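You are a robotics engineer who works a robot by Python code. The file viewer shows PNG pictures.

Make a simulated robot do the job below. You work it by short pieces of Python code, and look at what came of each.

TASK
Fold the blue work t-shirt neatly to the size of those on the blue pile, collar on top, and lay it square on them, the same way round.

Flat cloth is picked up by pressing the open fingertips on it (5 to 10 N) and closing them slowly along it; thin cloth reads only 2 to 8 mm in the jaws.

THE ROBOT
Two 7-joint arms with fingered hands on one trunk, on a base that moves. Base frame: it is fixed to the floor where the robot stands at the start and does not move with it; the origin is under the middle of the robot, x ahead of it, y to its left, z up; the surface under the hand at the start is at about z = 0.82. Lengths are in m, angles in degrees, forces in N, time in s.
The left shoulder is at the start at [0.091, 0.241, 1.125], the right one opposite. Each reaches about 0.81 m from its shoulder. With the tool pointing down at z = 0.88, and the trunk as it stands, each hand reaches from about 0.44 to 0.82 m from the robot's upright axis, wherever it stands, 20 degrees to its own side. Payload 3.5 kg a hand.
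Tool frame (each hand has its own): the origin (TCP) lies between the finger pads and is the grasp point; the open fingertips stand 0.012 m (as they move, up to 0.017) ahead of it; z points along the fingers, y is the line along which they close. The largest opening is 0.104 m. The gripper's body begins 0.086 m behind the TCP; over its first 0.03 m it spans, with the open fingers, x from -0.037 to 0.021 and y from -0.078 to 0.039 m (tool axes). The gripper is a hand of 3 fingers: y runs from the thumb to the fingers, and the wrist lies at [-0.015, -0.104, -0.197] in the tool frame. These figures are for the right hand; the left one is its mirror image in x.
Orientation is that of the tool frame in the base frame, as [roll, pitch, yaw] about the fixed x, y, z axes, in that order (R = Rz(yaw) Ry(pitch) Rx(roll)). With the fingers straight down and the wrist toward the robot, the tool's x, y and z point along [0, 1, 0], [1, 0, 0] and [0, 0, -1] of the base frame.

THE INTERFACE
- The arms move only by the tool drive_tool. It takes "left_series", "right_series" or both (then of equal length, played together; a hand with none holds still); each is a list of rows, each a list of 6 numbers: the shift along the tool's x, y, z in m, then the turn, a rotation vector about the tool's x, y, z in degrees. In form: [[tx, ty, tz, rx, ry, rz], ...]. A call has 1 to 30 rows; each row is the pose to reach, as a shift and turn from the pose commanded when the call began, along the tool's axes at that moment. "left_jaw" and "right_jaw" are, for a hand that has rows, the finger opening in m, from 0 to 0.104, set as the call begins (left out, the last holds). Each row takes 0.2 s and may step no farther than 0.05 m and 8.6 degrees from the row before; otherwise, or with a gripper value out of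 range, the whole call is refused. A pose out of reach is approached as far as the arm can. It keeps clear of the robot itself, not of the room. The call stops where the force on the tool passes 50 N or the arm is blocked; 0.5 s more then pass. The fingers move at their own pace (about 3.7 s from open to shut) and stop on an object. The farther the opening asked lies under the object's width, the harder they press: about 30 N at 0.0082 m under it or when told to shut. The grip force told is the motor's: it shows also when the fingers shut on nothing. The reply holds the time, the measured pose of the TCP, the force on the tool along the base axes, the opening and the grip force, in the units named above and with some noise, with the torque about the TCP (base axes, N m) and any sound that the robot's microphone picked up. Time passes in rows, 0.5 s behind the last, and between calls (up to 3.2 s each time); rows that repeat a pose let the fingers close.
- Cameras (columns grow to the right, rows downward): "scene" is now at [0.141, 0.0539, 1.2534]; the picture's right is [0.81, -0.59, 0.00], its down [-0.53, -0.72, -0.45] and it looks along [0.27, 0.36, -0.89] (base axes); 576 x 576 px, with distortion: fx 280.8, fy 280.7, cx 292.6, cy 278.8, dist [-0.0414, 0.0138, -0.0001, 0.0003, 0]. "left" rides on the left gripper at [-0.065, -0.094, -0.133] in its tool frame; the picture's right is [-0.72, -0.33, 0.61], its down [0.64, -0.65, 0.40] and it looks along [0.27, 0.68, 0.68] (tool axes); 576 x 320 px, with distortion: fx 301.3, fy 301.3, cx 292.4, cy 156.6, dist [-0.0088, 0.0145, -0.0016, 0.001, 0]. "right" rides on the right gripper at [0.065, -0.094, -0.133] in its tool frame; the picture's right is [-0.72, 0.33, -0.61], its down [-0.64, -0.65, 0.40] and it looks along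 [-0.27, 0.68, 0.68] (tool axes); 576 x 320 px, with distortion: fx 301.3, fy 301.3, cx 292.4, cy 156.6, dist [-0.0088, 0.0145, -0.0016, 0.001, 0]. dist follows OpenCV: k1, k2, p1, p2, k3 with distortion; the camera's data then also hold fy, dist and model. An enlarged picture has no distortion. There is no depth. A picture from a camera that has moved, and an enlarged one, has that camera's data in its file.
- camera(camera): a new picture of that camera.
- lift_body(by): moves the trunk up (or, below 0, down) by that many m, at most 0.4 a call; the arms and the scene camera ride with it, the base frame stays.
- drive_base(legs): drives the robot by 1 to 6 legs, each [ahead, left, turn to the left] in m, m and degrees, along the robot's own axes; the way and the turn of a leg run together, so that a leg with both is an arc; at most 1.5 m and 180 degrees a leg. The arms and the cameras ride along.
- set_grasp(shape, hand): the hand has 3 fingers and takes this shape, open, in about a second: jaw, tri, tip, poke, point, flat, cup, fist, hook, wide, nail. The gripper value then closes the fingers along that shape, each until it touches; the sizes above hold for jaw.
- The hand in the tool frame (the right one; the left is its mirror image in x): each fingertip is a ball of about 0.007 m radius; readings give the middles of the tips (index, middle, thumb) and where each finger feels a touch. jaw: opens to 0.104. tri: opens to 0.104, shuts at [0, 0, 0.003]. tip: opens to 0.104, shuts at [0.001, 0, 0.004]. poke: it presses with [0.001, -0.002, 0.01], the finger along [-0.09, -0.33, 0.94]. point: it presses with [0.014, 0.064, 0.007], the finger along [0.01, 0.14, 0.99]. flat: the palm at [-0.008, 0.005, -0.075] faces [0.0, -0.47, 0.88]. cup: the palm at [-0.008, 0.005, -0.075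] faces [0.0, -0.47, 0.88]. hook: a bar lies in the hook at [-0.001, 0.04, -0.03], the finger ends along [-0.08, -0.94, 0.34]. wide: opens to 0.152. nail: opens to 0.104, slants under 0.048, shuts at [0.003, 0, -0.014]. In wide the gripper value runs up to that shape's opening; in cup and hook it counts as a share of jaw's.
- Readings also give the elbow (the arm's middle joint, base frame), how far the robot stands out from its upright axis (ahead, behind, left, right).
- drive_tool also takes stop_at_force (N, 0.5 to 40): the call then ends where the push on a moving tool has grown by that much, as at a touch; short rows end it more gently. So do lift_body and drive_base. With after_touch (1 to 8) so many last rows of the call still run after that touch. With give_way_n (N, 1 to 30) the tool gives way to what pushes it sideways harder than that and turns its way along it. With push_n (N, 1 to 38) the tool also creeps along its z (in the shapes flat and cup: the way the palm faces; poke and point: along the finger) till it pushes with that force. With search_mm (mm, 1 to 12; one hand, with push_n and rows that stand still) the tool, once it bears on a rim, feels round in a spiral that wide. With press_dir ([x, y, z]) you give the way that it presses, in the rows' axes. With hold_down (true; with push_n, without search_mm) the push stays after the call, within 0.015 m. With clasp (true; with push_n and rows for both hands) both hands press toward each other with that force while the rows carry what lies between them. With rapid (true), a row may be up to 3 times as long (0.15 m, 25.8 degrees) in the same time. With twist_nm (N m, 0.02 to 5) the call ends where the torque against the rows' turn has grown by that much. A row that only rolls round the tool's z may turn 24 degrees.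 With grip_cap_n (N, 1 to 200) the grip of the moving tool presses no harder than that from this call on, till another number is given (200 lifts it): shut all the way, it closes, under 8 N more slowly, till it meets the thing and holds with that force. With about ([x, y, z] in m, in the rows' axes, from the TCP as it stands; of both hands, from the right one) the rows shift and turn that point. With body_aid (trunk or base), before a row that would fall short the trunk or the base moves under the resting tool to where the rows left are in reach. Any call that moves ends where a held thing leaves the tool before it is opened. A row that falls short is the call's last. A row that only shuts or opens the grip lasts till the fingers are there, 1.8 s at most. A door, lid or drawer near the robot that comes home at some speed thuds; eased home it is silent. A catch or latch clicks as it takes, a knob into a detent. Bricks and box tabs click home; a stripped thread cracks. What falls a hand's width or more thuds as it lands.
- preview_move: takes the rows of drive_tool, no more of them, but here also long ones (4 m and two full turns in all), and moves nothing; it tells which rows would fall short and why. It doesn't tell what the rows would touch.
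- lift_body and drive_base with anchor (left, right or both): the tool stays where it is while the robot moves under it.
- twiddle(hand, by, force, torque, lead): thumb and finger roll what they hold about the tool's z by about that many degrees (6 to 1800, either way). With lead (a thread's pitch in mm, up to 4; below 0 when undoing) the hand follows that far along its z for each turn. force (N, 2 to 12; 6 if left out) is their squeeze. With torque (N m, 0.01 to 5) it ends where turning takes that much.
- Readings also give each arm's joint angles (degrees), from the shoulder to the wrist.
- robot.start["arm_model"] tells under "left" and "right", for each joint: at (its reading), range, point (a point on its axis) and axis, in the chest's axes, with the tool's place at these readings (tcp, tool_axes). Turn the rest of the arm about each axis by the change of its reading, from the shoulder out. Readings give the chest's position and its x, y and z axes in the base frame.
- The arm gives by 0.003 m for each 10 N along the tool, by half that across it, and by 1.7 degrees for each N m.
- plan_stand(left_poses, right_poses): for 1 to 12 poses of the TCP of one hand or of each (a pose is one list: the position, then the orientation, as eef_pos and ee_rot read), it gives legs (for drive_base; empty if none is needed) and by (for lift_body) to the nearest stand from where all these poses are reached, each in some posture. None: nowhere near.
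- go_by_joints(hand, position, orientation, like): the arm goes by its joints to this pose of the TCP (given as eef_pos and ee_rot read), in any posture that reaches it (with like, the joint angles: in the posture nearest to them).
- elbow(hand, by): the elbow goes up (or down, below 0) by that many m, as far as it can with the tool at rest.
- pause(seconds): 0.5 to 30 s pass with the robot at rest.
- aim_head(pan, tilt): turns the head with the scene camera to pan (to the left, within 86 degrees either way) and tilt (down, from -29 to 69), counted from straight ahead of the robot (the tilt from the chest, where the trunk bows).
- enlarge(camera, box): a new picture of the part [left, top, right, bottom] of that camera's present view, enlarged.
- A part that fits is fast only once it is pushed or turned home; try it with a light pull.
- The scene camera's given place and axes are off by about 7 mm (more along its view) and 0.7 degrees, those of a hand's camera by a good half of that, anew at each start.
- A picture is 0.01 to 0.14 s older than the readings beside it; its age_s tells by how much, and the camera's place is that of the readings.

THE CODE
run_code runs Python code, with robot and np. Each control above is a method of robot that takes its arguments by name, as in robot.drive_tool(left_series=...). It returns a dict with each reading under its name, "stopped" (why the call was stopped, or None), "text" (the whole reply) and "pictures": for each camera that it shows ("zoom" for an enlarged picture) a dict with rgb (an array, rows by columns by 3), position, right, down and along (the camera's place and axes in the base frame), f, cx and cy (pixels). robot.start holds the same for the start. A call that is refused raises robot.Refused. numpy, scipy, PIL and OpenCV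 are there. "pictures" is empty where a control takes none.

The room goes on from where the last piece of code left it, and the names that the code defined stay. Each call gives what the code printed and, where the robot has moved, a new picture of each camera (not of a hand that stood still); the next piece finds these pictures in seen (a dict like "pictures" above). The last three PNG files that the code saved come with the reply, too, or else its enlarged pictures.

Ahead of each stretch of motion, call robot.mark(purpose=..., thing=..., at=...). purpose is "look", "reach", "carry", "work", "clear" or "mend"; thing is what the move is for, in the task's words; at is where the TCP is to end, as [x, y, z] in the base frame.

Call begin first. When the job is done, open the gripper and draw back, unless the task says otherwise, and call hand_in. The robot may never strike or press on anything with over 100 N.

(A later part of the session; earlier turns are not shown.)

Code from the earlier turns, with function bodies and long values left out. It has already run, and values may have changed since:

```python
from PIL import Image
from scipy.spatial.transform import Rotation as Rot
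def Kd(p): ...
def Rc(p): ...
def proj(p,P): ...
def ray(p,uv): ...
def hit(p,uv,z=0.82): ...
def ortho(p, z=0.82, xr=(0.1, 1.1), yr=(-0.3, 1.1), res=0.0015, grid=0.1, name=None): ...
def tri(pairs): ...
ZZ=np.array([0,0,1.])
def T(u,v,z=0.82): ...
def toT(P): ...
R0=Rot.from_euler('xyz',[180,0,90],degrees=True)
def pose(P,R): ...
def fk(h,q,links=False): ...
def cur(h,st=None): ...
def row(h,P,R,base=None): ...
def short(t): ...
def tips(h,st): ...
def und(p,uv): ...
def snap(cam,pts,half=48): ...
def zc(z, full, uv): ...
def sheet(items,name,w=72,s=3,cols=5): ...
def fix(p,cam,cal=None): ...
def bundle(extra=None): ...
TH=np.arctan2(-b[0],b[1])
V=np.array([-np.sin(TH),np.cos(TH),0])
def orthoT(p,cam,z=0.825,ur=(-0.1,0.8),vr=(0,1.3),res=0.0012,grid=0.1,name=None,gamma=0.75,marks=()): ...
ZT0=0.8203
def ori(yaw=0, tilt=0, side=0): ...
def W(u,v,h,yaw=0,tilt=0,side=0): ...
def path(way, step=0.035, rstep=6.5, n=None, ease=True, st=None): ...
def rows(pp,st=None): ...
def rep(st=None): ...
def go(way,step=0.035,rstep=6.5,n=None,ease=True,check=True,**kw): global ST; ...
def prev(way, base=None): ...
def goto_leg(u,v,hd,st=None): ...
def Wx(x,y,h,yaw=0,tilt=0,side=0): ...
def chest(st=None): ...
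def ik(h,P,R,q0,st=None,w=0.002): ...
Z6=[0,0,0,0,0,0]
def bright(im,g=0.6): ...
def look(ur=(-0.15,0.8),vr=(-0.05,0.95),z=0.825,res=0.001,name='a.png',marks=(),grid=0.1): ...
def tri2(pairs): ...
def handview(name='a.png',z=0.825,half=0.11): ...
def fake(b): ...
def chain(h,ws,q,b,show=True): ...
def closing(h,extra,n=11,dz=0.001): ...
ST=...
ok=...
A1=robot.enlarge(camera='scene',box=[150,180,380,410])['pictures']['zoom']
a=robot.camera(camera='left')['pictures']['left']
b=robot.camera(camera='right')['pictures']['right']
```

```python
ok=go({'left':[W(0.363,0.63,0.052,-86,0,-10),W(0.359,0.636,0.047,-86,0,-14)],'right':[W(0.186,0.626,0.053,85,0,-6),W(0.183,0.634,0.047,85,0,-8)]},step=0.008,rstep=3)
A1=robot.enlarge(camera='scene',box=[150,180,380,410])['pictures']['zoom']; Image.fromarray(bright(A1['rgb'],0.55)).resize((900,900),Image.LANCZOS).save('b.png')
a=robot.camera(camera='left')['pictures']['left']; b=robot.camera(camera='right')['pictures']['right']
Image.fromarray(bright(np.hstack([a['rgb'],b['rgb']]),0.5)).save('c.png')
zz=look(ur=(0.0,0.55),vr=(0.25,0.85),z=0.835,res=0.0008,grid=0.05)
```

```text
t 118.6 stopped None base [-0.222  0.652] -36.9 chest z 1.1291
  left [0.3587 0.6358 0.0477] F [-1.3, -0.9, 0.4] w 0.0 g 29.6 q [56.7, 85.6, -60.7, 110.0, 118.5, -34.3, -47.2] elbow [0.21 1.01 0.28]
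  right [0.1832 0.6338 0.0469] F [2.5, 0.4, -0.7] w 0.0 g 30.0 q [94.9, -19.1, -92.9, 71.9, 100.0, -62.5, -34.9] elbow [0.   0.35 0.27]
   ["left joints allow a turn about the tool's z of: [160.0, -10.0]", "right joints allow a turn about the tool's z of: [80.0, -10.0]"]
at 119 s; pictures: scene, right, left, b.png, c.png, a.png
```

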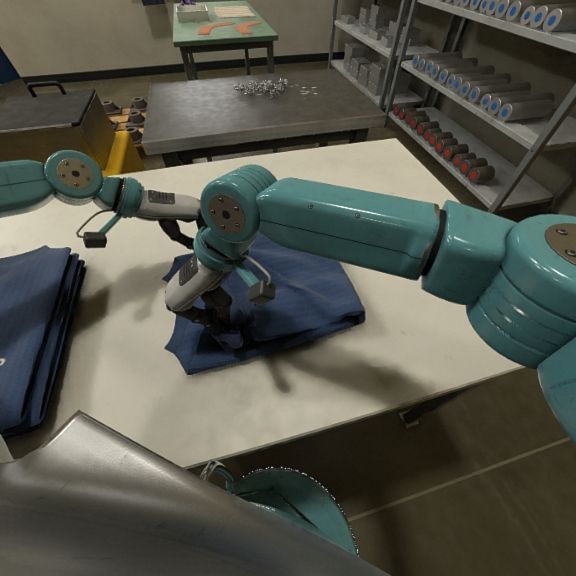

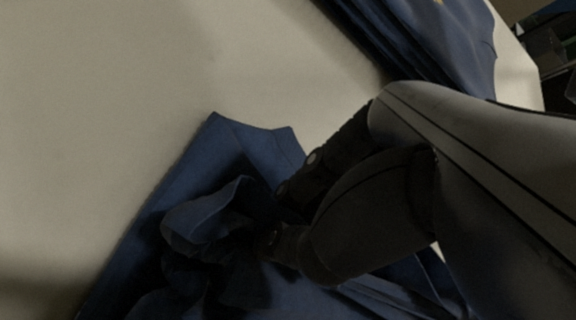

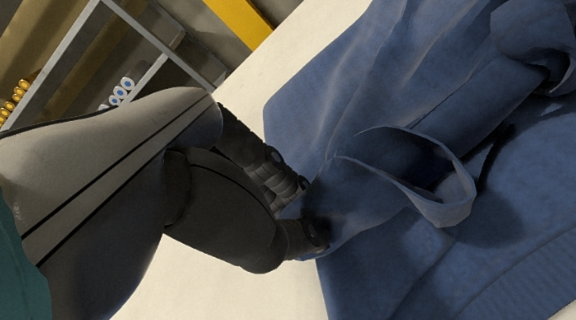

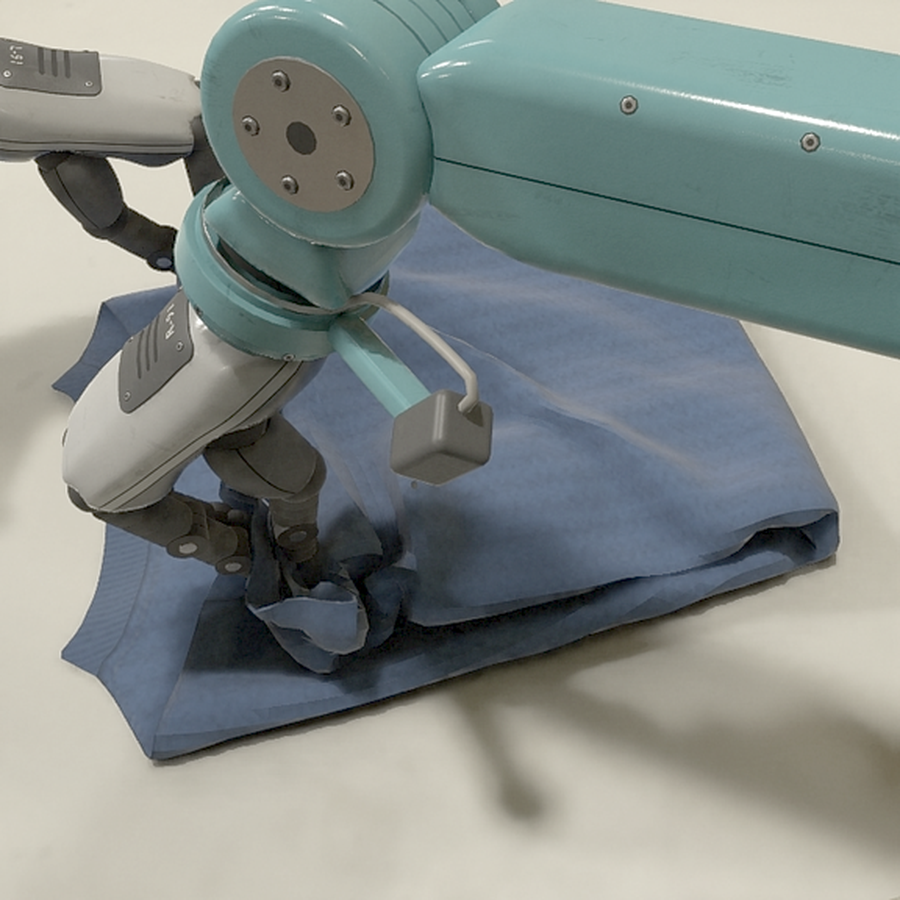

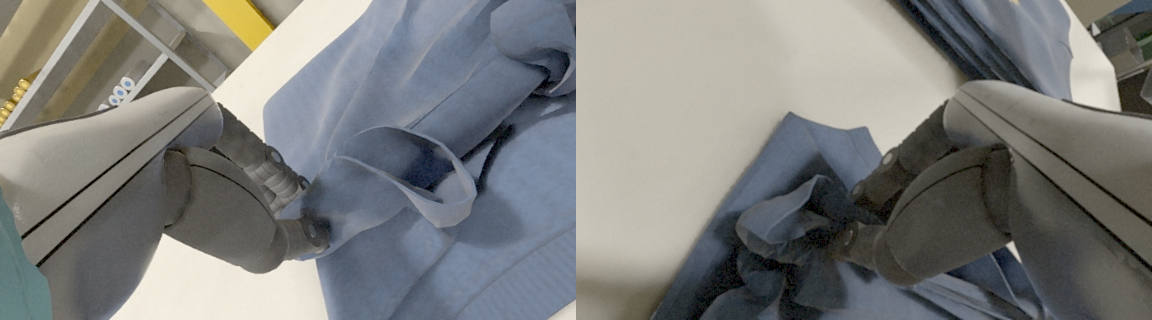

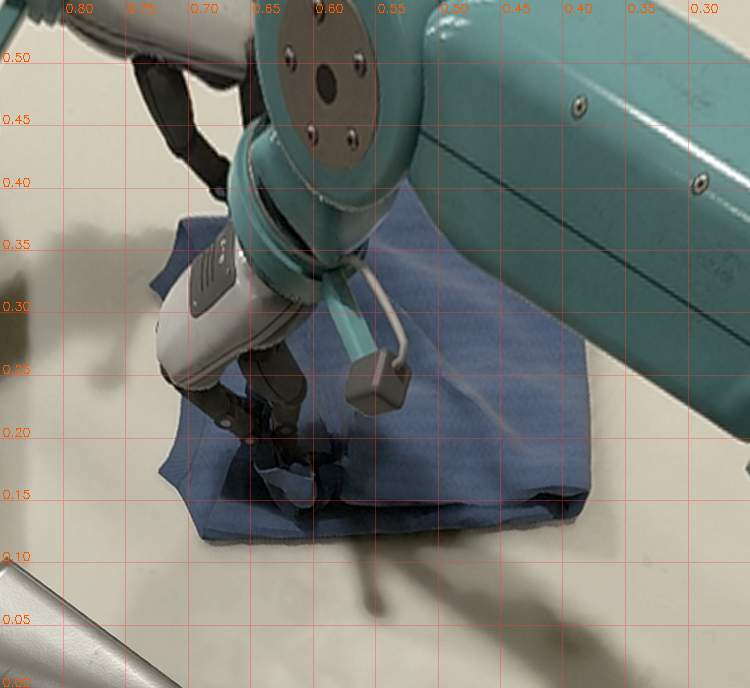

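```python
ok=go({'right':[W(0.181,0.644,0.05,85,0,-5),W(0.18,0.652,0.046,85,0,-3)]},step=0.008,rstep=3)
if ok:
    robot.mark(purpose='clear',thing='blue work t-shirt (hem)',at=list(map(float,T(0.36,0.66,0.95))))
    pp=path({'left':[W(0.359,0.656,0.048,-86,0,-8),W(0.359,0.675,0.065,-86,0,0),W(0.36,0.66,0.13,-88,0,8)],'right':[W(0.18,0.664,0.047,85,0,2),W(0.178,0.675,0.065,80,0,8),W(0.16,0.62,0.14,62,0,10)]},step=0.018)
    for h in pp:
        p0,r0=cur(h); pp[h]=[(p0,r0) for i in range(1,5)]+pp[h]
    r=rows(pp); t=robot.preview_move(**r)['text']; print(t[:300])
    if 'fall short' not in t:
        ST=robot.drive_tool(**r,left_jaw=0.028,right_jaw=0.028); rep()
A1=robot.enlarge(camera='scene',box=[150,180,380,410])['pictures']['zoom']; Image.fromarray(bright(A1['rgb'],0.55)).resize((900,900),Image.LANCZOS).save('b.png')
a=robot.camera(camera='left')['pictures']['left']; b=robot.camera(camera='right')['pictures']['right']
Image.fromarray(bright(np.hstack([a['rgb'],b['rgb']]),0.5)).save('c.png')
zz=look(ur=(0.0,0.55),vr=(0.25,0.85),z=0.835,res=0.0008,grid=0.05)
```

```text
t 120.0 stopped None base [-0.222  0.652] -36.9 chest z 1.129
  left [0.3586 0.6358 0.0476] F [-2.1, -0.5, 0.4] w 0.0 g 29.9 q [56.8, 85.6, -60.7, 110.0, 118.4, -34.4, -47.1] elbow [0.21 1.01 0.28]
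  right [0.1801 0.652  0.0455] F [3.1, 0.1, -0.4] w 0.0 g 29.7 q [92.3, -18.6, -91.9, 73.0, 99.7, -59.5, -35.3] elbow [0.   0.35 0.26]
   ["right joints allow a turn about the tool's z of: [80.0, -10.0]"]
every row is in reach
left fingertips at the last pose, as now bent (base frame): [[0.518, 0.532, 0.946], [0.536, 0.537, 0.945], [0.522, 0.55, 0.949]]
right fingertips at the last pose, as now bent (base frame): [[0.326, 0.469, 0.958], [0.342, 0.465, 0.956], [0.325, 0.452, 0.955]]
t 124.1 stopped None base [-0.222  0.652] -36.9 chest z 1.1288
  left [0.3607 0.6599 0.1303] F [0.4, -0.1, -0.4] w 0.0301 g 0.1 q [73.1, 77.5, -50.9, 110.2, 98.3, -75.1, -20.6] elbow [0.24 0.98 0.28]
  right [0.1597 0.6199 0.1402] F [0.2, -0.2, 0.0] w 0.0267 g 0.0 q [99.2, -0.3, -85.8, 99.0, 92.9, -48.4, 0.6] elbow [-0.03  0.25  0.3 ]
   ["left joints allow a turn about the tool's z of: [160.0, -180.0]", "right joints allow a turn about the tool's z of: [100.0, -70.0]"]
at 124 s; pictures: scene, right, left, b.png, c.png, a.png
```

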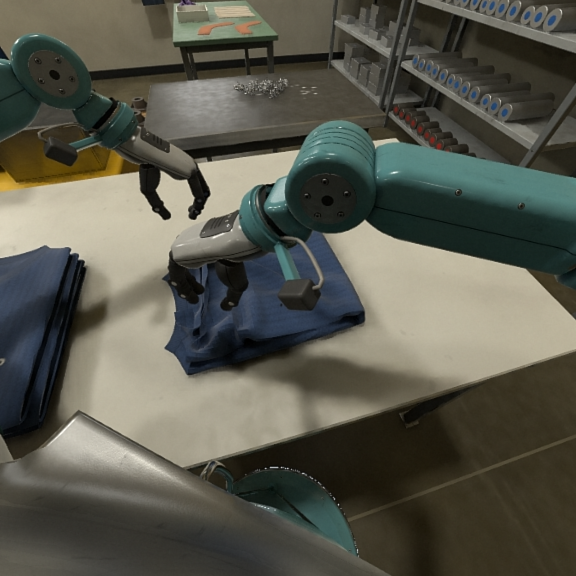

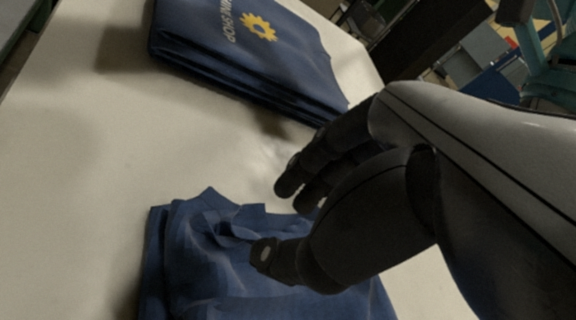

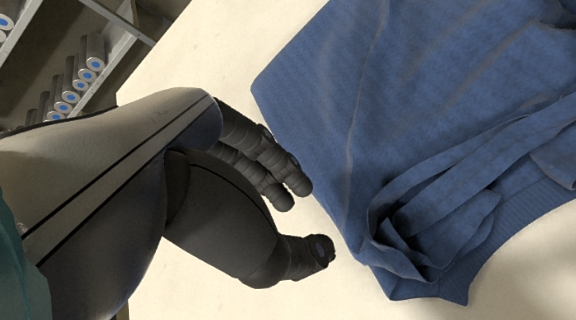

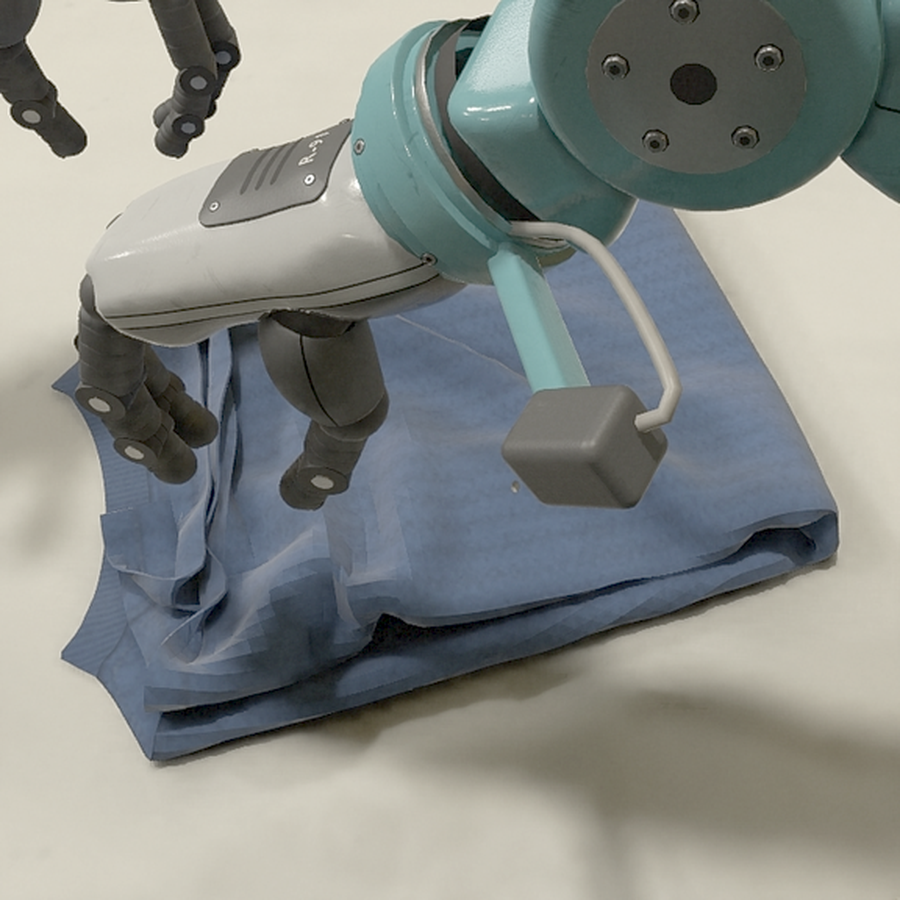

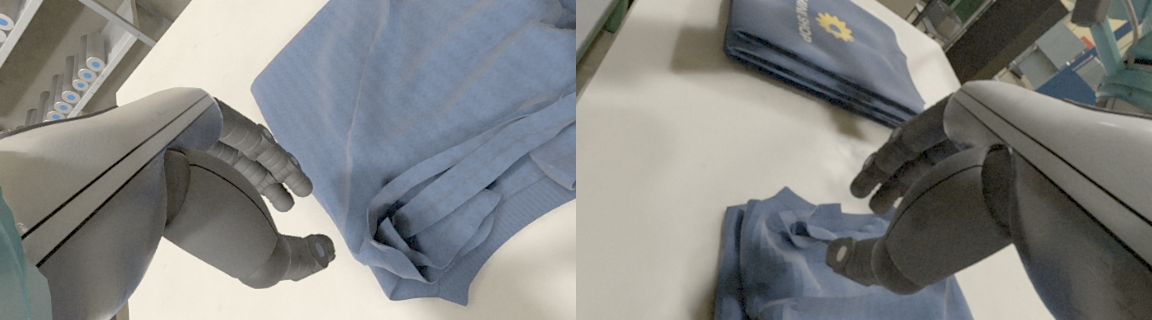

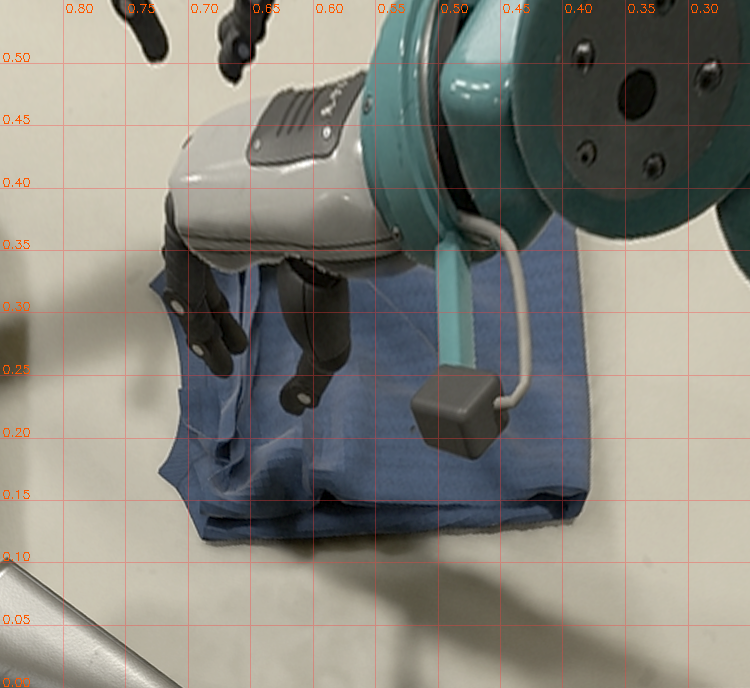

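```python
C1=robot.enlarge(camera='left',box=[330,90,576,320])['pictures']['zoom']
D1=robot.enlarge(camera='right',box=[120,170,390,320])['pictures']['zoom']
A1=robot.enlarge(camera='scene',box=[155,280,255,380])['pictures']['zoom']
A2=robot.enlarge(camera='scene',box=[285,255,381,351])['pictures']['zoom']
C2=robot.enlarge(camera='left',box=[220,0,440,125])['pictures']['zoom']
Image.fromarray(bright(C1['rgb'],0.55)).resize((1152,640),Image.LANCZOS).save('a.png')
Image.fromarray(np.hstack([bright(D1['rgb'],0.5),bright(C2['rgb'],0.55)])).save('b.png')
Image.fromarray(bright(np.hstack([A1['rgb'],A2['rgb']]),0.5)).save('c.png')
```

```text
at 124 s; pictures: a.png, b.png, c.png
```

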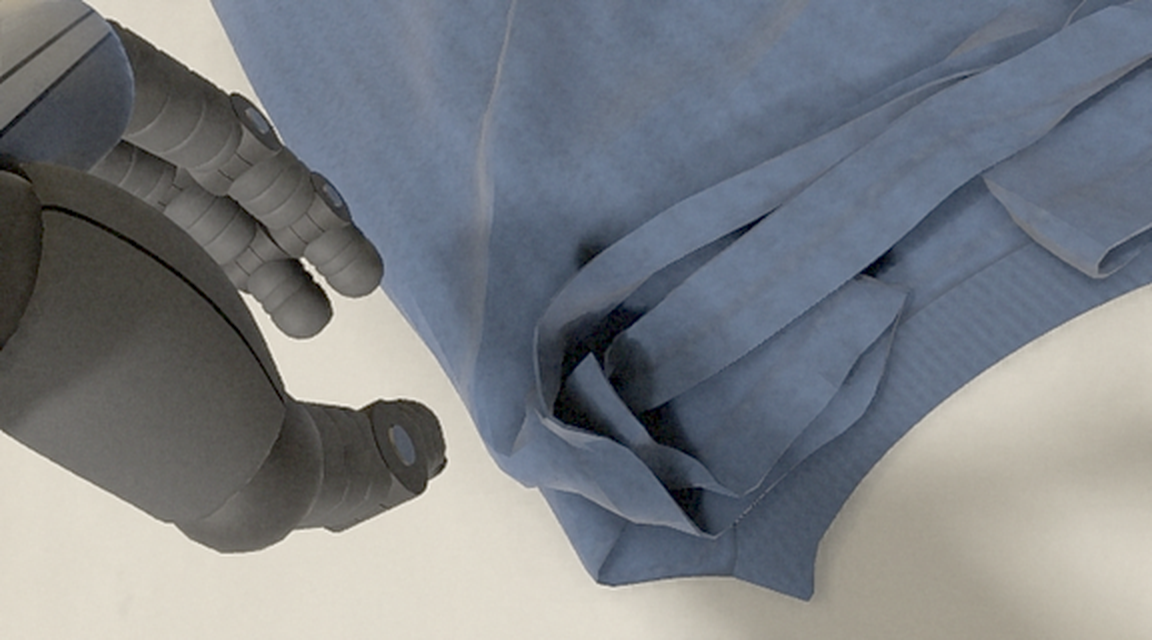

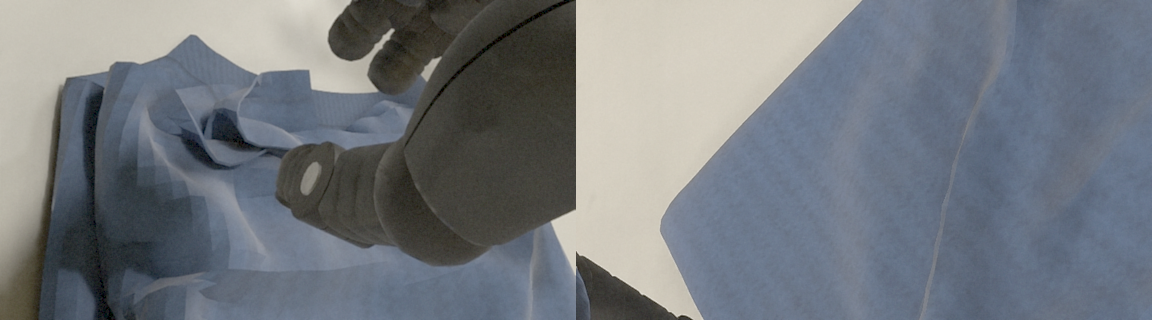

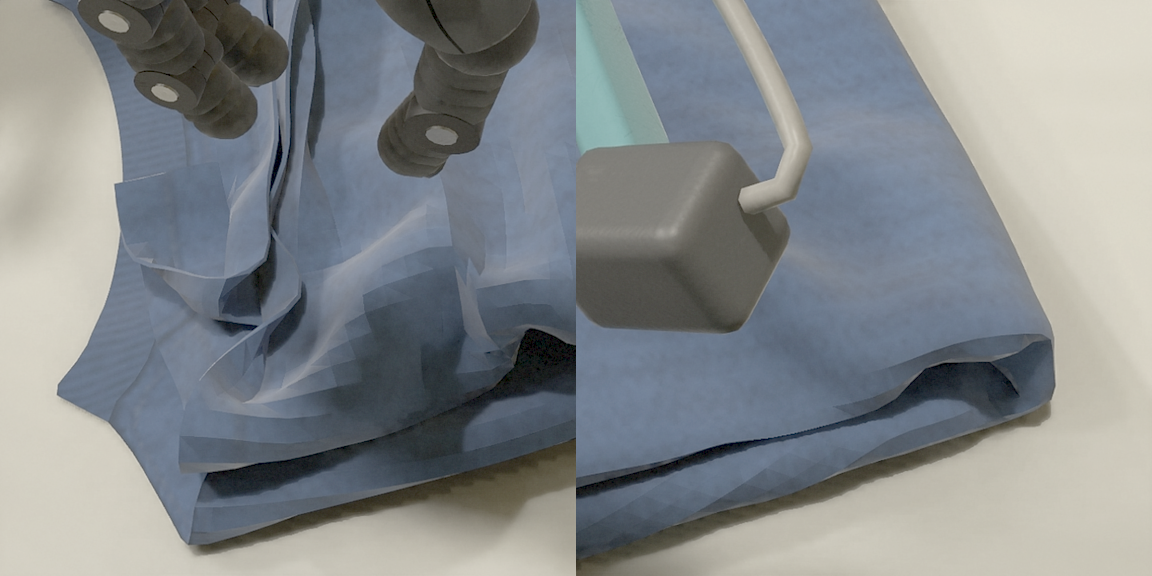

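```python
print('flap corner',tri2([('scene',A1,(115,184)),('right',D1,(308,70))]))
print('flap corner2',tri2([('scene',A1,(122,240)),('right',D1,(259,74))]))
print('inner hem',tri2([('scene',A1,(268,250)),('right',D1,(240,117))]))
print('outer hem',tri2([('scene',A1,(301,287)),('right',D1,(226,166))]))
print('hem near corner',tri2([('scene',A1,(180,468)),('right',D1,(112,64))]))
print('near shoulder',tri2([('scene',A1,(190,544)),('right',D1,(67,79))]))
print('near collar',tri2([('scene',A1,(57,392)),('right',D1,(192,35))]))
print('hump',tri2([('scene',A1,(427,205)),('right',D1,(263,252))]))
print('crease',tri2([('scene',A1,(530,328)),('right',D1,(85,268))]))
print('flap corner L',tri2([('scene',A1,(115,184)),('left',C1,(550,138))]))
for z in (0.835,0.845,0.855):
    print(z,'far fold corner',np.round(toT(hit(fix(C2,'left'),[(86,225),(286,0),(115,320)],z))[:,:2],3).tolist(),'near fold',np.round(toT(hit(fix(A2,'scene'),[(476,340),(478,398),(320,35)],z))[:,:2],3).tolist())
print('far shoulder, collar',np.round(toT(hit(fix(C1,'left'),[(300,291),(405,300)],0.827))[:,:2],3).tolist())
print('ridge top',np.round(toT(hit(fix(C1,'left'),np.array([(535,335),(620,240),(770,170),(960,65),(635,340),(800,190)])/2,0.855))[:,:2],3).tolist())
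```

```text
flap corner (array([0.228, 0.703, 0.028]), [0.001, 0.001])
flap corner2 (array([0.208, 0.702, 0.021]), [0.0047, 0.0047])
inner hem (array([0.166, 0.65 , 0.071]), [0.0021, 0.0021])
outer hem (array([0.185, 0.653, 0.02 ]), [0.0004, 0.0004])
hem near corner (array([0.13 , 0.684, 0.034]), [0.0011, 0.0011])
near shoulder (array([0.12 , 0.69 , 0.007]), [0.0008, 0.0008])
near collar (array([0.178, 0.728, 0.001]), [0.0008, 0.0008])
hump (array([0.186, 0.611, 0.046]), [0.0013, 0.0013])
crease (array([0.099, 0.584, 0.128]), [0.0011, 0.0011])
flap corner L (array([0.233, 0.705, 0.023]), [0.0005, 0.0005])
0.835 far fold corner [[0.405, 0.392], [0.249, 0.376], [0.414, 0.463]] near fold [[0.155, 0.38], [0.137, 0.387], [0.28, 0.383]]
0.845 far fold corner [[0.4, 0.405], [0.251, 0.39], [0.409, 0.473]] near fold [[0.15, 0.384], [0.132, 0.391], [0.272, 0.387]]
0.855 far fold corner [[0.396, 0.418], [0.252, 0.403], [0.404, 0.484]] near fold [[0.145, 0.388], [0.128, 0.395], [0.264, 0.391]]
far shoulder, collar [[0.38, 0.708], [0.332, 0.735]]
ridge top [[0.35, 0.645], [0.313, 0.636], [0.269, 0.645], [0.22, 0.651], [0.327, 0.663], [0.267, 0.654]]
at 124 s; pictures: none, as the robot has not moved
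```

```python
PA=np.radians(3.0); eu=np.array([np.cos(PA),np.sin(PA)]); ev=np.array([-np.sin(PA),np.cos(PA)]); M0=np.array([0.266,0.396])
def pair(mid,h,yaw,lean,half=0.098):
    # both hands side by side; yaw as in ori; lean>0: fingers point along the thumb-to-fingers heading
    a=np.radians(yaw); left=np.array([-np.sin(a),np.cos(a)])
    R=Rot.from_euler('z',TH+a)*Rot.from_euler('y',-lean,degrees=True)*R0
    return {k:(T(mid[0]+s*half*left[0],mid[1]+s*half*left[1],ZT0+h),R) for k,s in(('left',1),('right',-1))}
def ways(ps): return {k:[p[k] for p in ps] for k in('left','right')}
g=M0+ev*0.009
seq=[pair(g,0.07,-87,-25),pair(g,0.024,-87,-25),pair(g+ev*0.02,0.12,-87,-15),pair(g+ev*0.08,0.30,-87,5),pair(g+ev*0.10,0.43,-87,20)]
w=ways(seq); w['right']=[W(0.14,0.52,0.13,-10,0,10)]+w['right']; w['left']=[W(0.36,0.52,0.12,-87,0,15)]+w['left']
bx=np.array([-0.222,0.652]); a=np.radians(-37); fw=np.array([np.cos(a),np.sin(a)])
for mid in (bx+fw*0.60,):
    e=ways([pair((g+ev*0.10+mid)/2,0.43,-62,25),pair(mid,0.43,-37,30),pair(bx+fw*0.72,0.42,-37,30),pair(bx+fw*0.62,0.27,-37,35),pair(bx+fw*0.56,0.085,-37,55)])
    prev({k:w[k]+e[k] for k in w})
print(mid)
chain('left',w['left']+e['left'],ST['left_joint angles'],(-0.222,0.652,-37)); chain('right',w['right']+e['right'],ST['right_joint angles'],(-0.222,0.652,-37));
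```

```text
['right hand would fall short: row 6, 7 (row 6: joint 2, 6 at its end (1 is at the shoulder); short by 0.099 m and 15.0 degrees; another posture of the arm reaches the last pose; with body_aid the robot looks for a place from which the rows are in reach)']
[0.25718131 0.29091099]
   left [ 85.7  48.5 -61.2  94.9  82.9 -85.5  -7.7] 0.0 [0.29 0.83 0.26]
   left [ 90.6  20.5 -70.2  60.3  75.9 -86.8 -13.1] 0.0 [0.27 0.68 0.26]
   left [ 86.4  20.1 -71.5  58.9  74.1 -82.1 -14.2] 0.0 [0.27 0.68 0.24]
   left [ 90.2  31.7 -64.4  76.8  79.1 -84.9  -8.8] 0.0 [0.29 0.74 0.26]
   left [ 98.4  46.6 -48.5  89.9  92.9 -87.6  -6.6] 0.0 [0.3  0.82 0.31]
   left [108.3  46.6 -40.5  82.5  98.6 -88.4  -7.5] 0.0 [0.29 0.82 0.35]
   left [108.9  41.2 -46.   98.5  71.  -83.9  27.6] 0.0 [0.29 0.79 0.36]
   left [115.4  23.4 -58.9  98.6  43.4 -98.5  57.7] 0.0 [0.27 0.7  0.39]
   left [114.6  14.5 -62.6  67.5  39.2 -77.7  45.6] 0.0 [0.26 0.66 0.39]
   left [ 94.1  30.6 -68.4 115.   21.  -89.9  70.1] 0.0 [0.29 0.73 0.28]
   left [ 69.7  34.4 -96.8 120.4 -37.3 -90.1  97. ] 0.0 [0.26 0.77 0.16]
   right [ 98.1   5.  -83.5 120.1  55.3 -86.6  90.1] 0.0 [-0.05  0.22  0.29]
   right [  90.7    5.2  -79.9   91.4   70.5 -107.4  132.4] 0.0 [-0.06  0.23  0.25]
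   right [  86.7    5.5  -83.6   90.3   66.4 -103.   132. ] 0.0 [-0.06  0.23  0.23]
   right [  99.8   -2.3  -82.2   90.7   74.  -115.   138.6] 0.0 [-0.03  0.26  0.3 ]
   right [ 145.6  -22.2  -96.2   68.7  106.1 -115.   130.8] 0.0 [-0.05  0.4   0.49]
   right [ 167.5  -23.  -100.    61.8  109.6 -115.   113.7] 24.7 [-0.12  0.45  0.55]
   right [ 163.3   -1.2 -106.5   86.5   92.2  -95.6   99.4] 0.0 [-0.15  0.34  0.57]
   right [ 155.5   26.4 -112.1   98.6   72.9  -64.9   78.3] 0.0 [-0.22  0.21  0.53]
   right [ 141.8   15.5 -113.    67.5   74.   -53.9   62.5] 0.0 [-0.14  0.22  0.49]
   right [ 133.8   29.8 -114.3  115.    37.1  -71.6  102.4] 0.0 [-0.18  0.16  0.44]
   right [ 103.6   19.1 -135.3  120.5  -13.9 -106.2  129.7] 0.0 [-0.11  0.17  0.3 ]
at 124 s; pictures: scene
```

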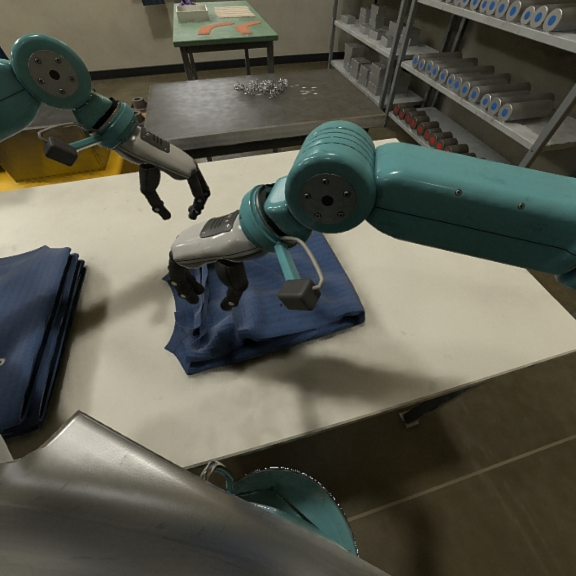

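```python
mid=bx+fw*0.60
up=[pair(g+ev*0.012,0.10,-87,-22),pair(g+ev*0.015,0.24,-86,-12),pair(g+ev*0.005,0.35,-78,0),pair((g+mid)/2,0.425,-59,14),pair(mid,0.43,-37,25)]
w=ways([pair(g,0.07,-87,-25),pair(g,0.024,-87,-25)]+up); w['right']=[W(0.14,0.52,0.13,-10,0,10)]+w['right']; w['left']=[W(0.36,0.52,0.12,-87,0,15)]+w['left']
prev(w)
g0=M0+ev*0.008
hv=pair(g0,0.058,-87,-25); hi=pair(g0+ev*0.012,0.095,-87,-23)
robot.mark(purpose='reach',thing='folded t-shirt (its fold)',at=list(map(float,pair(g0,0.023,-87,-25)['left'][0])))
ok=go({'left':[W(0.361,0.58,0.13,-88,0,13),W(0.362,0.48,0.115,-87,0,19),hi['left'],hv['left']],
       'right':[W(0.15,0.55,0.14,5,0,12),W(0.158,0.465,0.12,-52,0,18),(hi['right'][0],ori(-80,0,23)),hv['right']]},step=0.03,rstep=7.8,left_jaw=0.04,right_jaw=0.04)
for h in('left','right'): print(h,np.round(toT(tips(h,ST))-[0,0,ZT0],4).tolist())
A1=robot.enlarge(camera='scene',box=[150,180,400,430])['pictures']['zoom']; Image.fromarray(bright(A1['rgb'],0.55)).resize((900,900),Image.LANCZOS).save('b.png')
handview(z=0.837)
```

```text
['every row is in reach']
t 129.4 stopped None base [-0.222  0.652] -36.9 chest z 1.1289
  left [0.3621 0.4095 0.0568] F [-0.1, -1.5, -0.8] w 0.0397 g 0.0 q [88.4, 18.6, -68.1, 59.1, 73.1, -86.6, -13.7] elbow [0.27 0.68 0.25]
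  right [0.168  0.3982 0.0582] F [0.0, -0.8, 1.5] w 0.0387 g 0.0 q [98.3, 7.4, -90.8, 92.3, 78.3, -97.7, 134.6] elbow [-0.05  0.22  0.29]
   ["left joints allow a turn about the tool's z of: [20.0, -60.0]", "right joints allow a turn about the tool's z of: [70.0, -230.0]"]
left [[0.3573, 0.3861, 0.0428], [0.3737, 0.3869, 0.0418], [0.3606, 0.4364, 0.066]]
right [[0.1752, 0.3758, 0.0433], [0.1581, 0.3752, 0.0435], [0.1667, 0.425, 0.0671]]
at 129 s; pictures: scene, right, left, b.png, a.png
```

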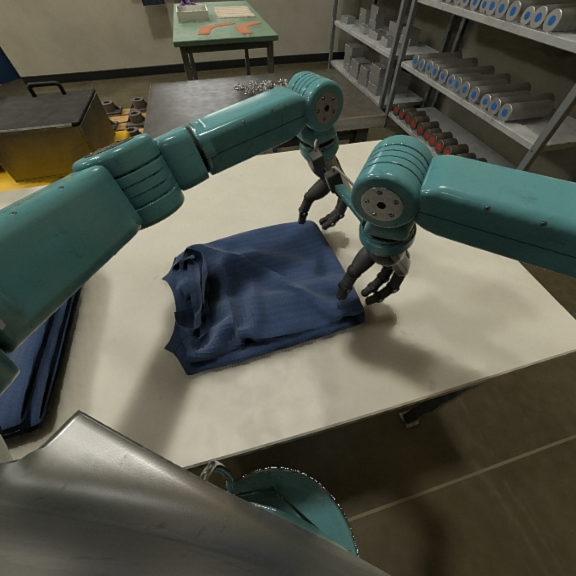

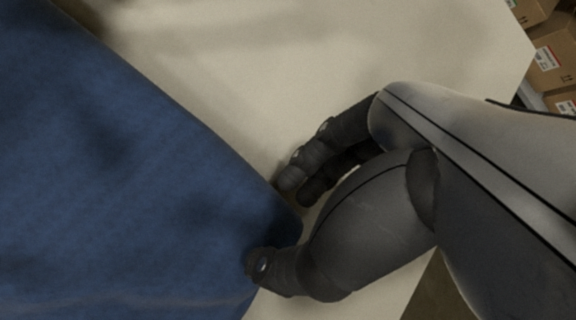

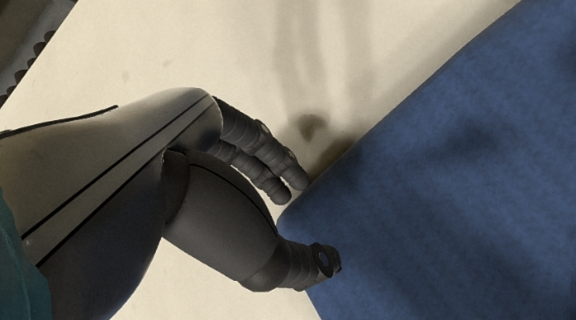

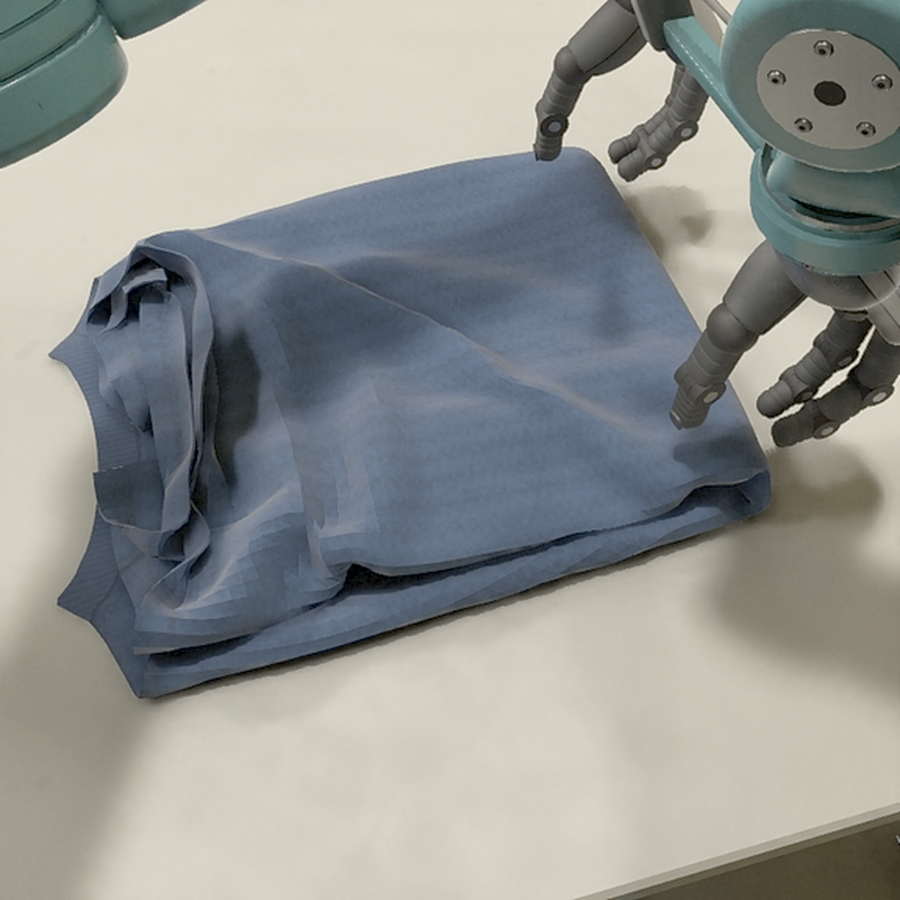

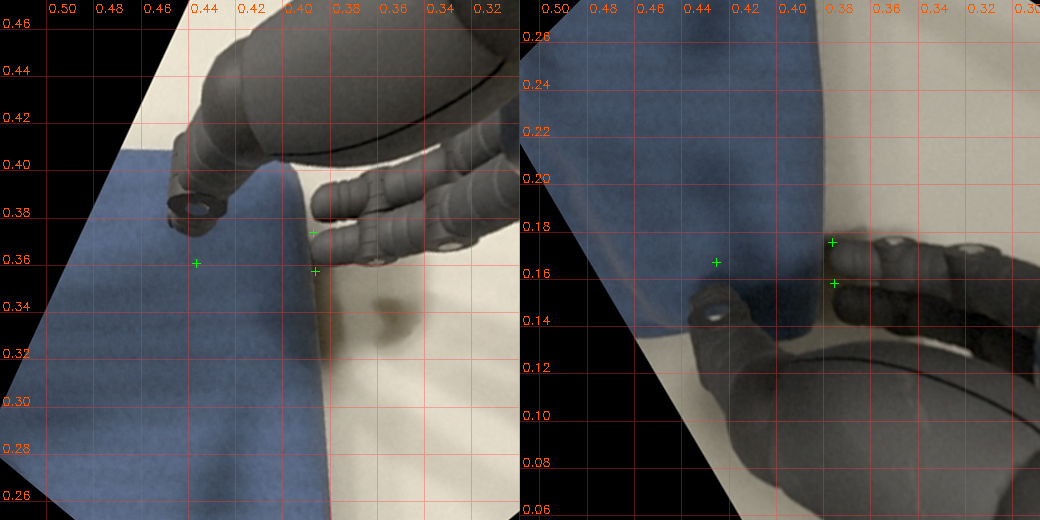

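```python
pl,Rl=cur('left'); pr,Rr=cur('right')
def down(h,dv,hs):
    p,R=cur(h); out=[]
    for s,hh in hs:
        q=p+V*dv*s; q[2]=ZT0+hh; out.append(row(h,q,R))
    return out
hs=[(0.45,0.053),(0.9,0.046),(1,0.038),(1,0.033),(1,0.032),(1,0.032),(1,0.032)]
def dn(h): return list(map(float,cur(h)[1].inv().apply([0,0,-1.])))
ST=robot.drive_tool(left_series=down('left',-0.013,hs[:5]),right_series=down('right',-0.011,hs[:5])); rep()
ST=robot.drive_tool(left_series=[Z6]*5,right_series=[Z6]*5,push_n=5,press_dir=dn('left')); rep()
for h in('left','right'): print(h,np.round(toT(tips(h,ST))-[0,0,ZT0],4).tolist())
A1=robot.enlarge(camera='scene',box=[280,195,420,335])['pictures']['zoom']; Image.fromarray(bright(A1['rgb'],0.55)).resize((800,800),Image.LANCZOS).save('b.png')
```

```text
t 130.7 stopped None base [-0.222  0.652] -36.9 chest z 1.1287
  left [0.3621 0.3963 0.0316] F [0.0, -1.3, -0.4] w 0.0397 g 0.0 q [86.9, 15.2, -68.8, 53.5, 71.7, -83.5, -15.8] elbow [0.26 0.66 0.24]
  right [0.1675 0.3877 0.0319] F [0.4, -1.3, 1.4] w 0.0387 g 0.0 q [96.6, 8.6, -93.6, 91.8, 76.3, -94.4, 133.6] elbow [-0.06  0.22  0.28]
   ["left joints allow a turn about the tool's z of: [20.0, -60.0]", "right joints allow a turn about the tool's z of: [80.0, -100.0]"]
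t 132.3 stopped None base [-0.222  0.652] -36.9 chest z 1.1288
  left [0.3619 0.3952 0.0237] F [0.1, -2.4, 5.1] w 0.0391 g 0.0 q [86.2, 14.9, -68.8, 52.9, 71.2, -82.5, -16.1] elbow [0.26 0.66 0.24]
  right [0.1678 0.3877 0.0277] F [-0.2, -1.0, 1.1] w 0.0387 g 0.2 q [96.1, 8.5, -93.8, 91.5, 75.8, -94.1, 133.6] elbow [-0.06  0.22  0.27]
   ['left_mean force: [0.04, -1.37, 1.45]', 'left_touch: [[-0.0102, 0.0254, 0.0124], -, -]', 'right_mean force: [0.18, -1.03, 1.25]', "left joints allow a turn about the tool's z of: [20.0, -50.0]", "right joints allow a turn about the tool's z of: [90.0, -100.0]"]
left [[0.3564, 0.3733, 0.0087], [0.3737, 0.3726, 0.0087], [0.3604, 0.4222, 0.0329]]
right [[0.1751, 0.3653, 0.0128], [0.158, 0.3646, 0.0131], [0.1664, 0.4146, 0.0365]]
at 132 s; pictures: scene, right, left, b.png
```

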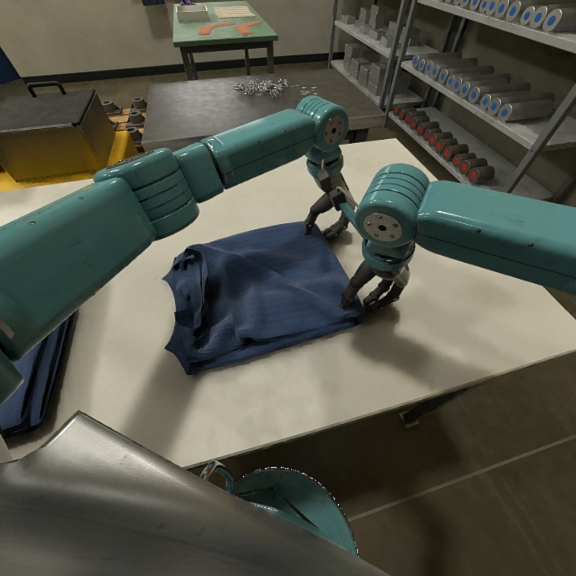

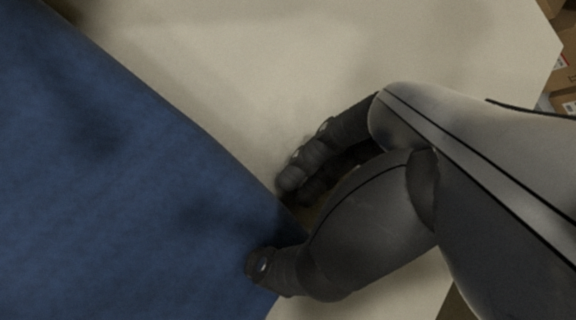

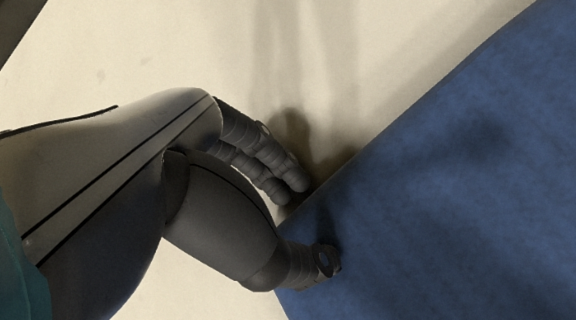

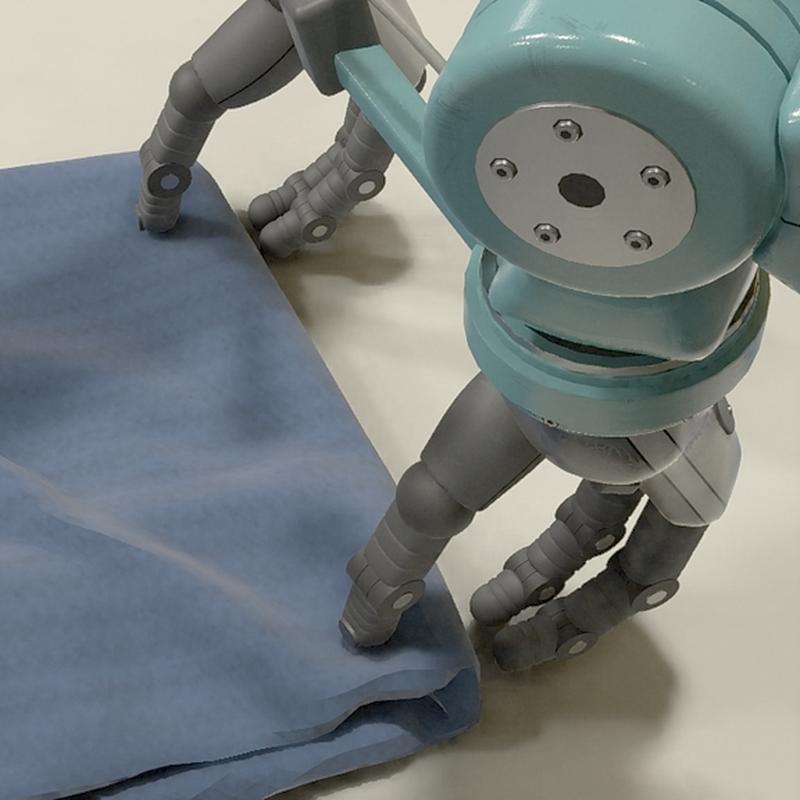

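```python
robot.mark(purpose='work',thing='folded t-shirt (grip its fold)',at=list(map(float,T(0.362,0.397,0.834))))
def sink(h,first,total,adv,n=9):
    p,R=cur(h); return [row(h,p-ZZ*(first+total*min(1,i/7))+V*adv*min(1,i/7),R) for i in range(1,n+1)]
ST=robot.drive_tool(left_series=sink('left',0.0,0.0105,0.002),right_series=sink('right',0.005,0.0105,0.002),push_n=6,press_dir=dn('left'),left_jaw=0.0,right_jaw=0.0); rep()
for h in('left','right'): print(h,np.round(toT(tips(h,ST))-[0,0,ZT0],4).tolist(),ST[h+'_fingertips'])
A1=robot.enlarge(camera='scene',box=[280,195,420,335])['pictures']['zoom']; Image.fromarray(bright(A1['rgb'],0.55)).resize((800,800),Image.LANCZOS).save('b.png')
a=robot.enlarge(camera='left',box=[200,120,460,320])['pictures']['zoom']
b=robot.enlarge(camera='right',box=[140,120,400,320])['pictures']['zoom']
Image.fromarray(bright(np.hstack([a['rgb'],b['rgb']]),0.5)).save('c.png')
```

```text
t 134.7 stopped None base [-0.222  0.653] -36.9 chest z 1.1289
  left [0.3619 0.3989 0.0152] F [0.3, 0.2, 6.1] w 0.0022 g 30.1 q [85.3, 15.2, -69.1, 53.2, 70.7, -82.0, -16.1] elbow [0.26 0.67 0.23]
  right [0.1681 0.3896 0.016 ] F [0.9, -1.8, 5.9] w 0.0 g 30.2 q [94.8, 8.3, -94.5, 91.0, 74.6, -93.1, 133.6] elbow [-0.06  0.22  0.27]
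   ['left_mean force: [0.71, -2.47, 5.12]', 'right_mean force: [0.54, -1.82, 4.83]', "left joints allow a turn about the tool's z of: [20.0, -60.0]", "right joints allow a turn about the tool's z of: [80.0, -90.0]"]
left [[0.3564, 0.397, 0.011], [0.3739, 0.3986, 0.0117], [0.3604, 0.4148, 0.0188]] [[-0.0056, 0.0032, 0.0031], [0.012, 0.0023, 0.0029], [-0.0007, -0.016, 0.0035]]
right [[0.1745, 0.3896, 0.0119], [0.158, 0.3895, 0.0121], [0.1673, 0.4059, 0.0187]] [[0.0063, 0.002, 0.0036], [-0.0101, 0.0012, 0.0037], [0.0, -0.0159, 0.0044]]
at 136 s; pictures: scene, right, left, b.png, c.png
```

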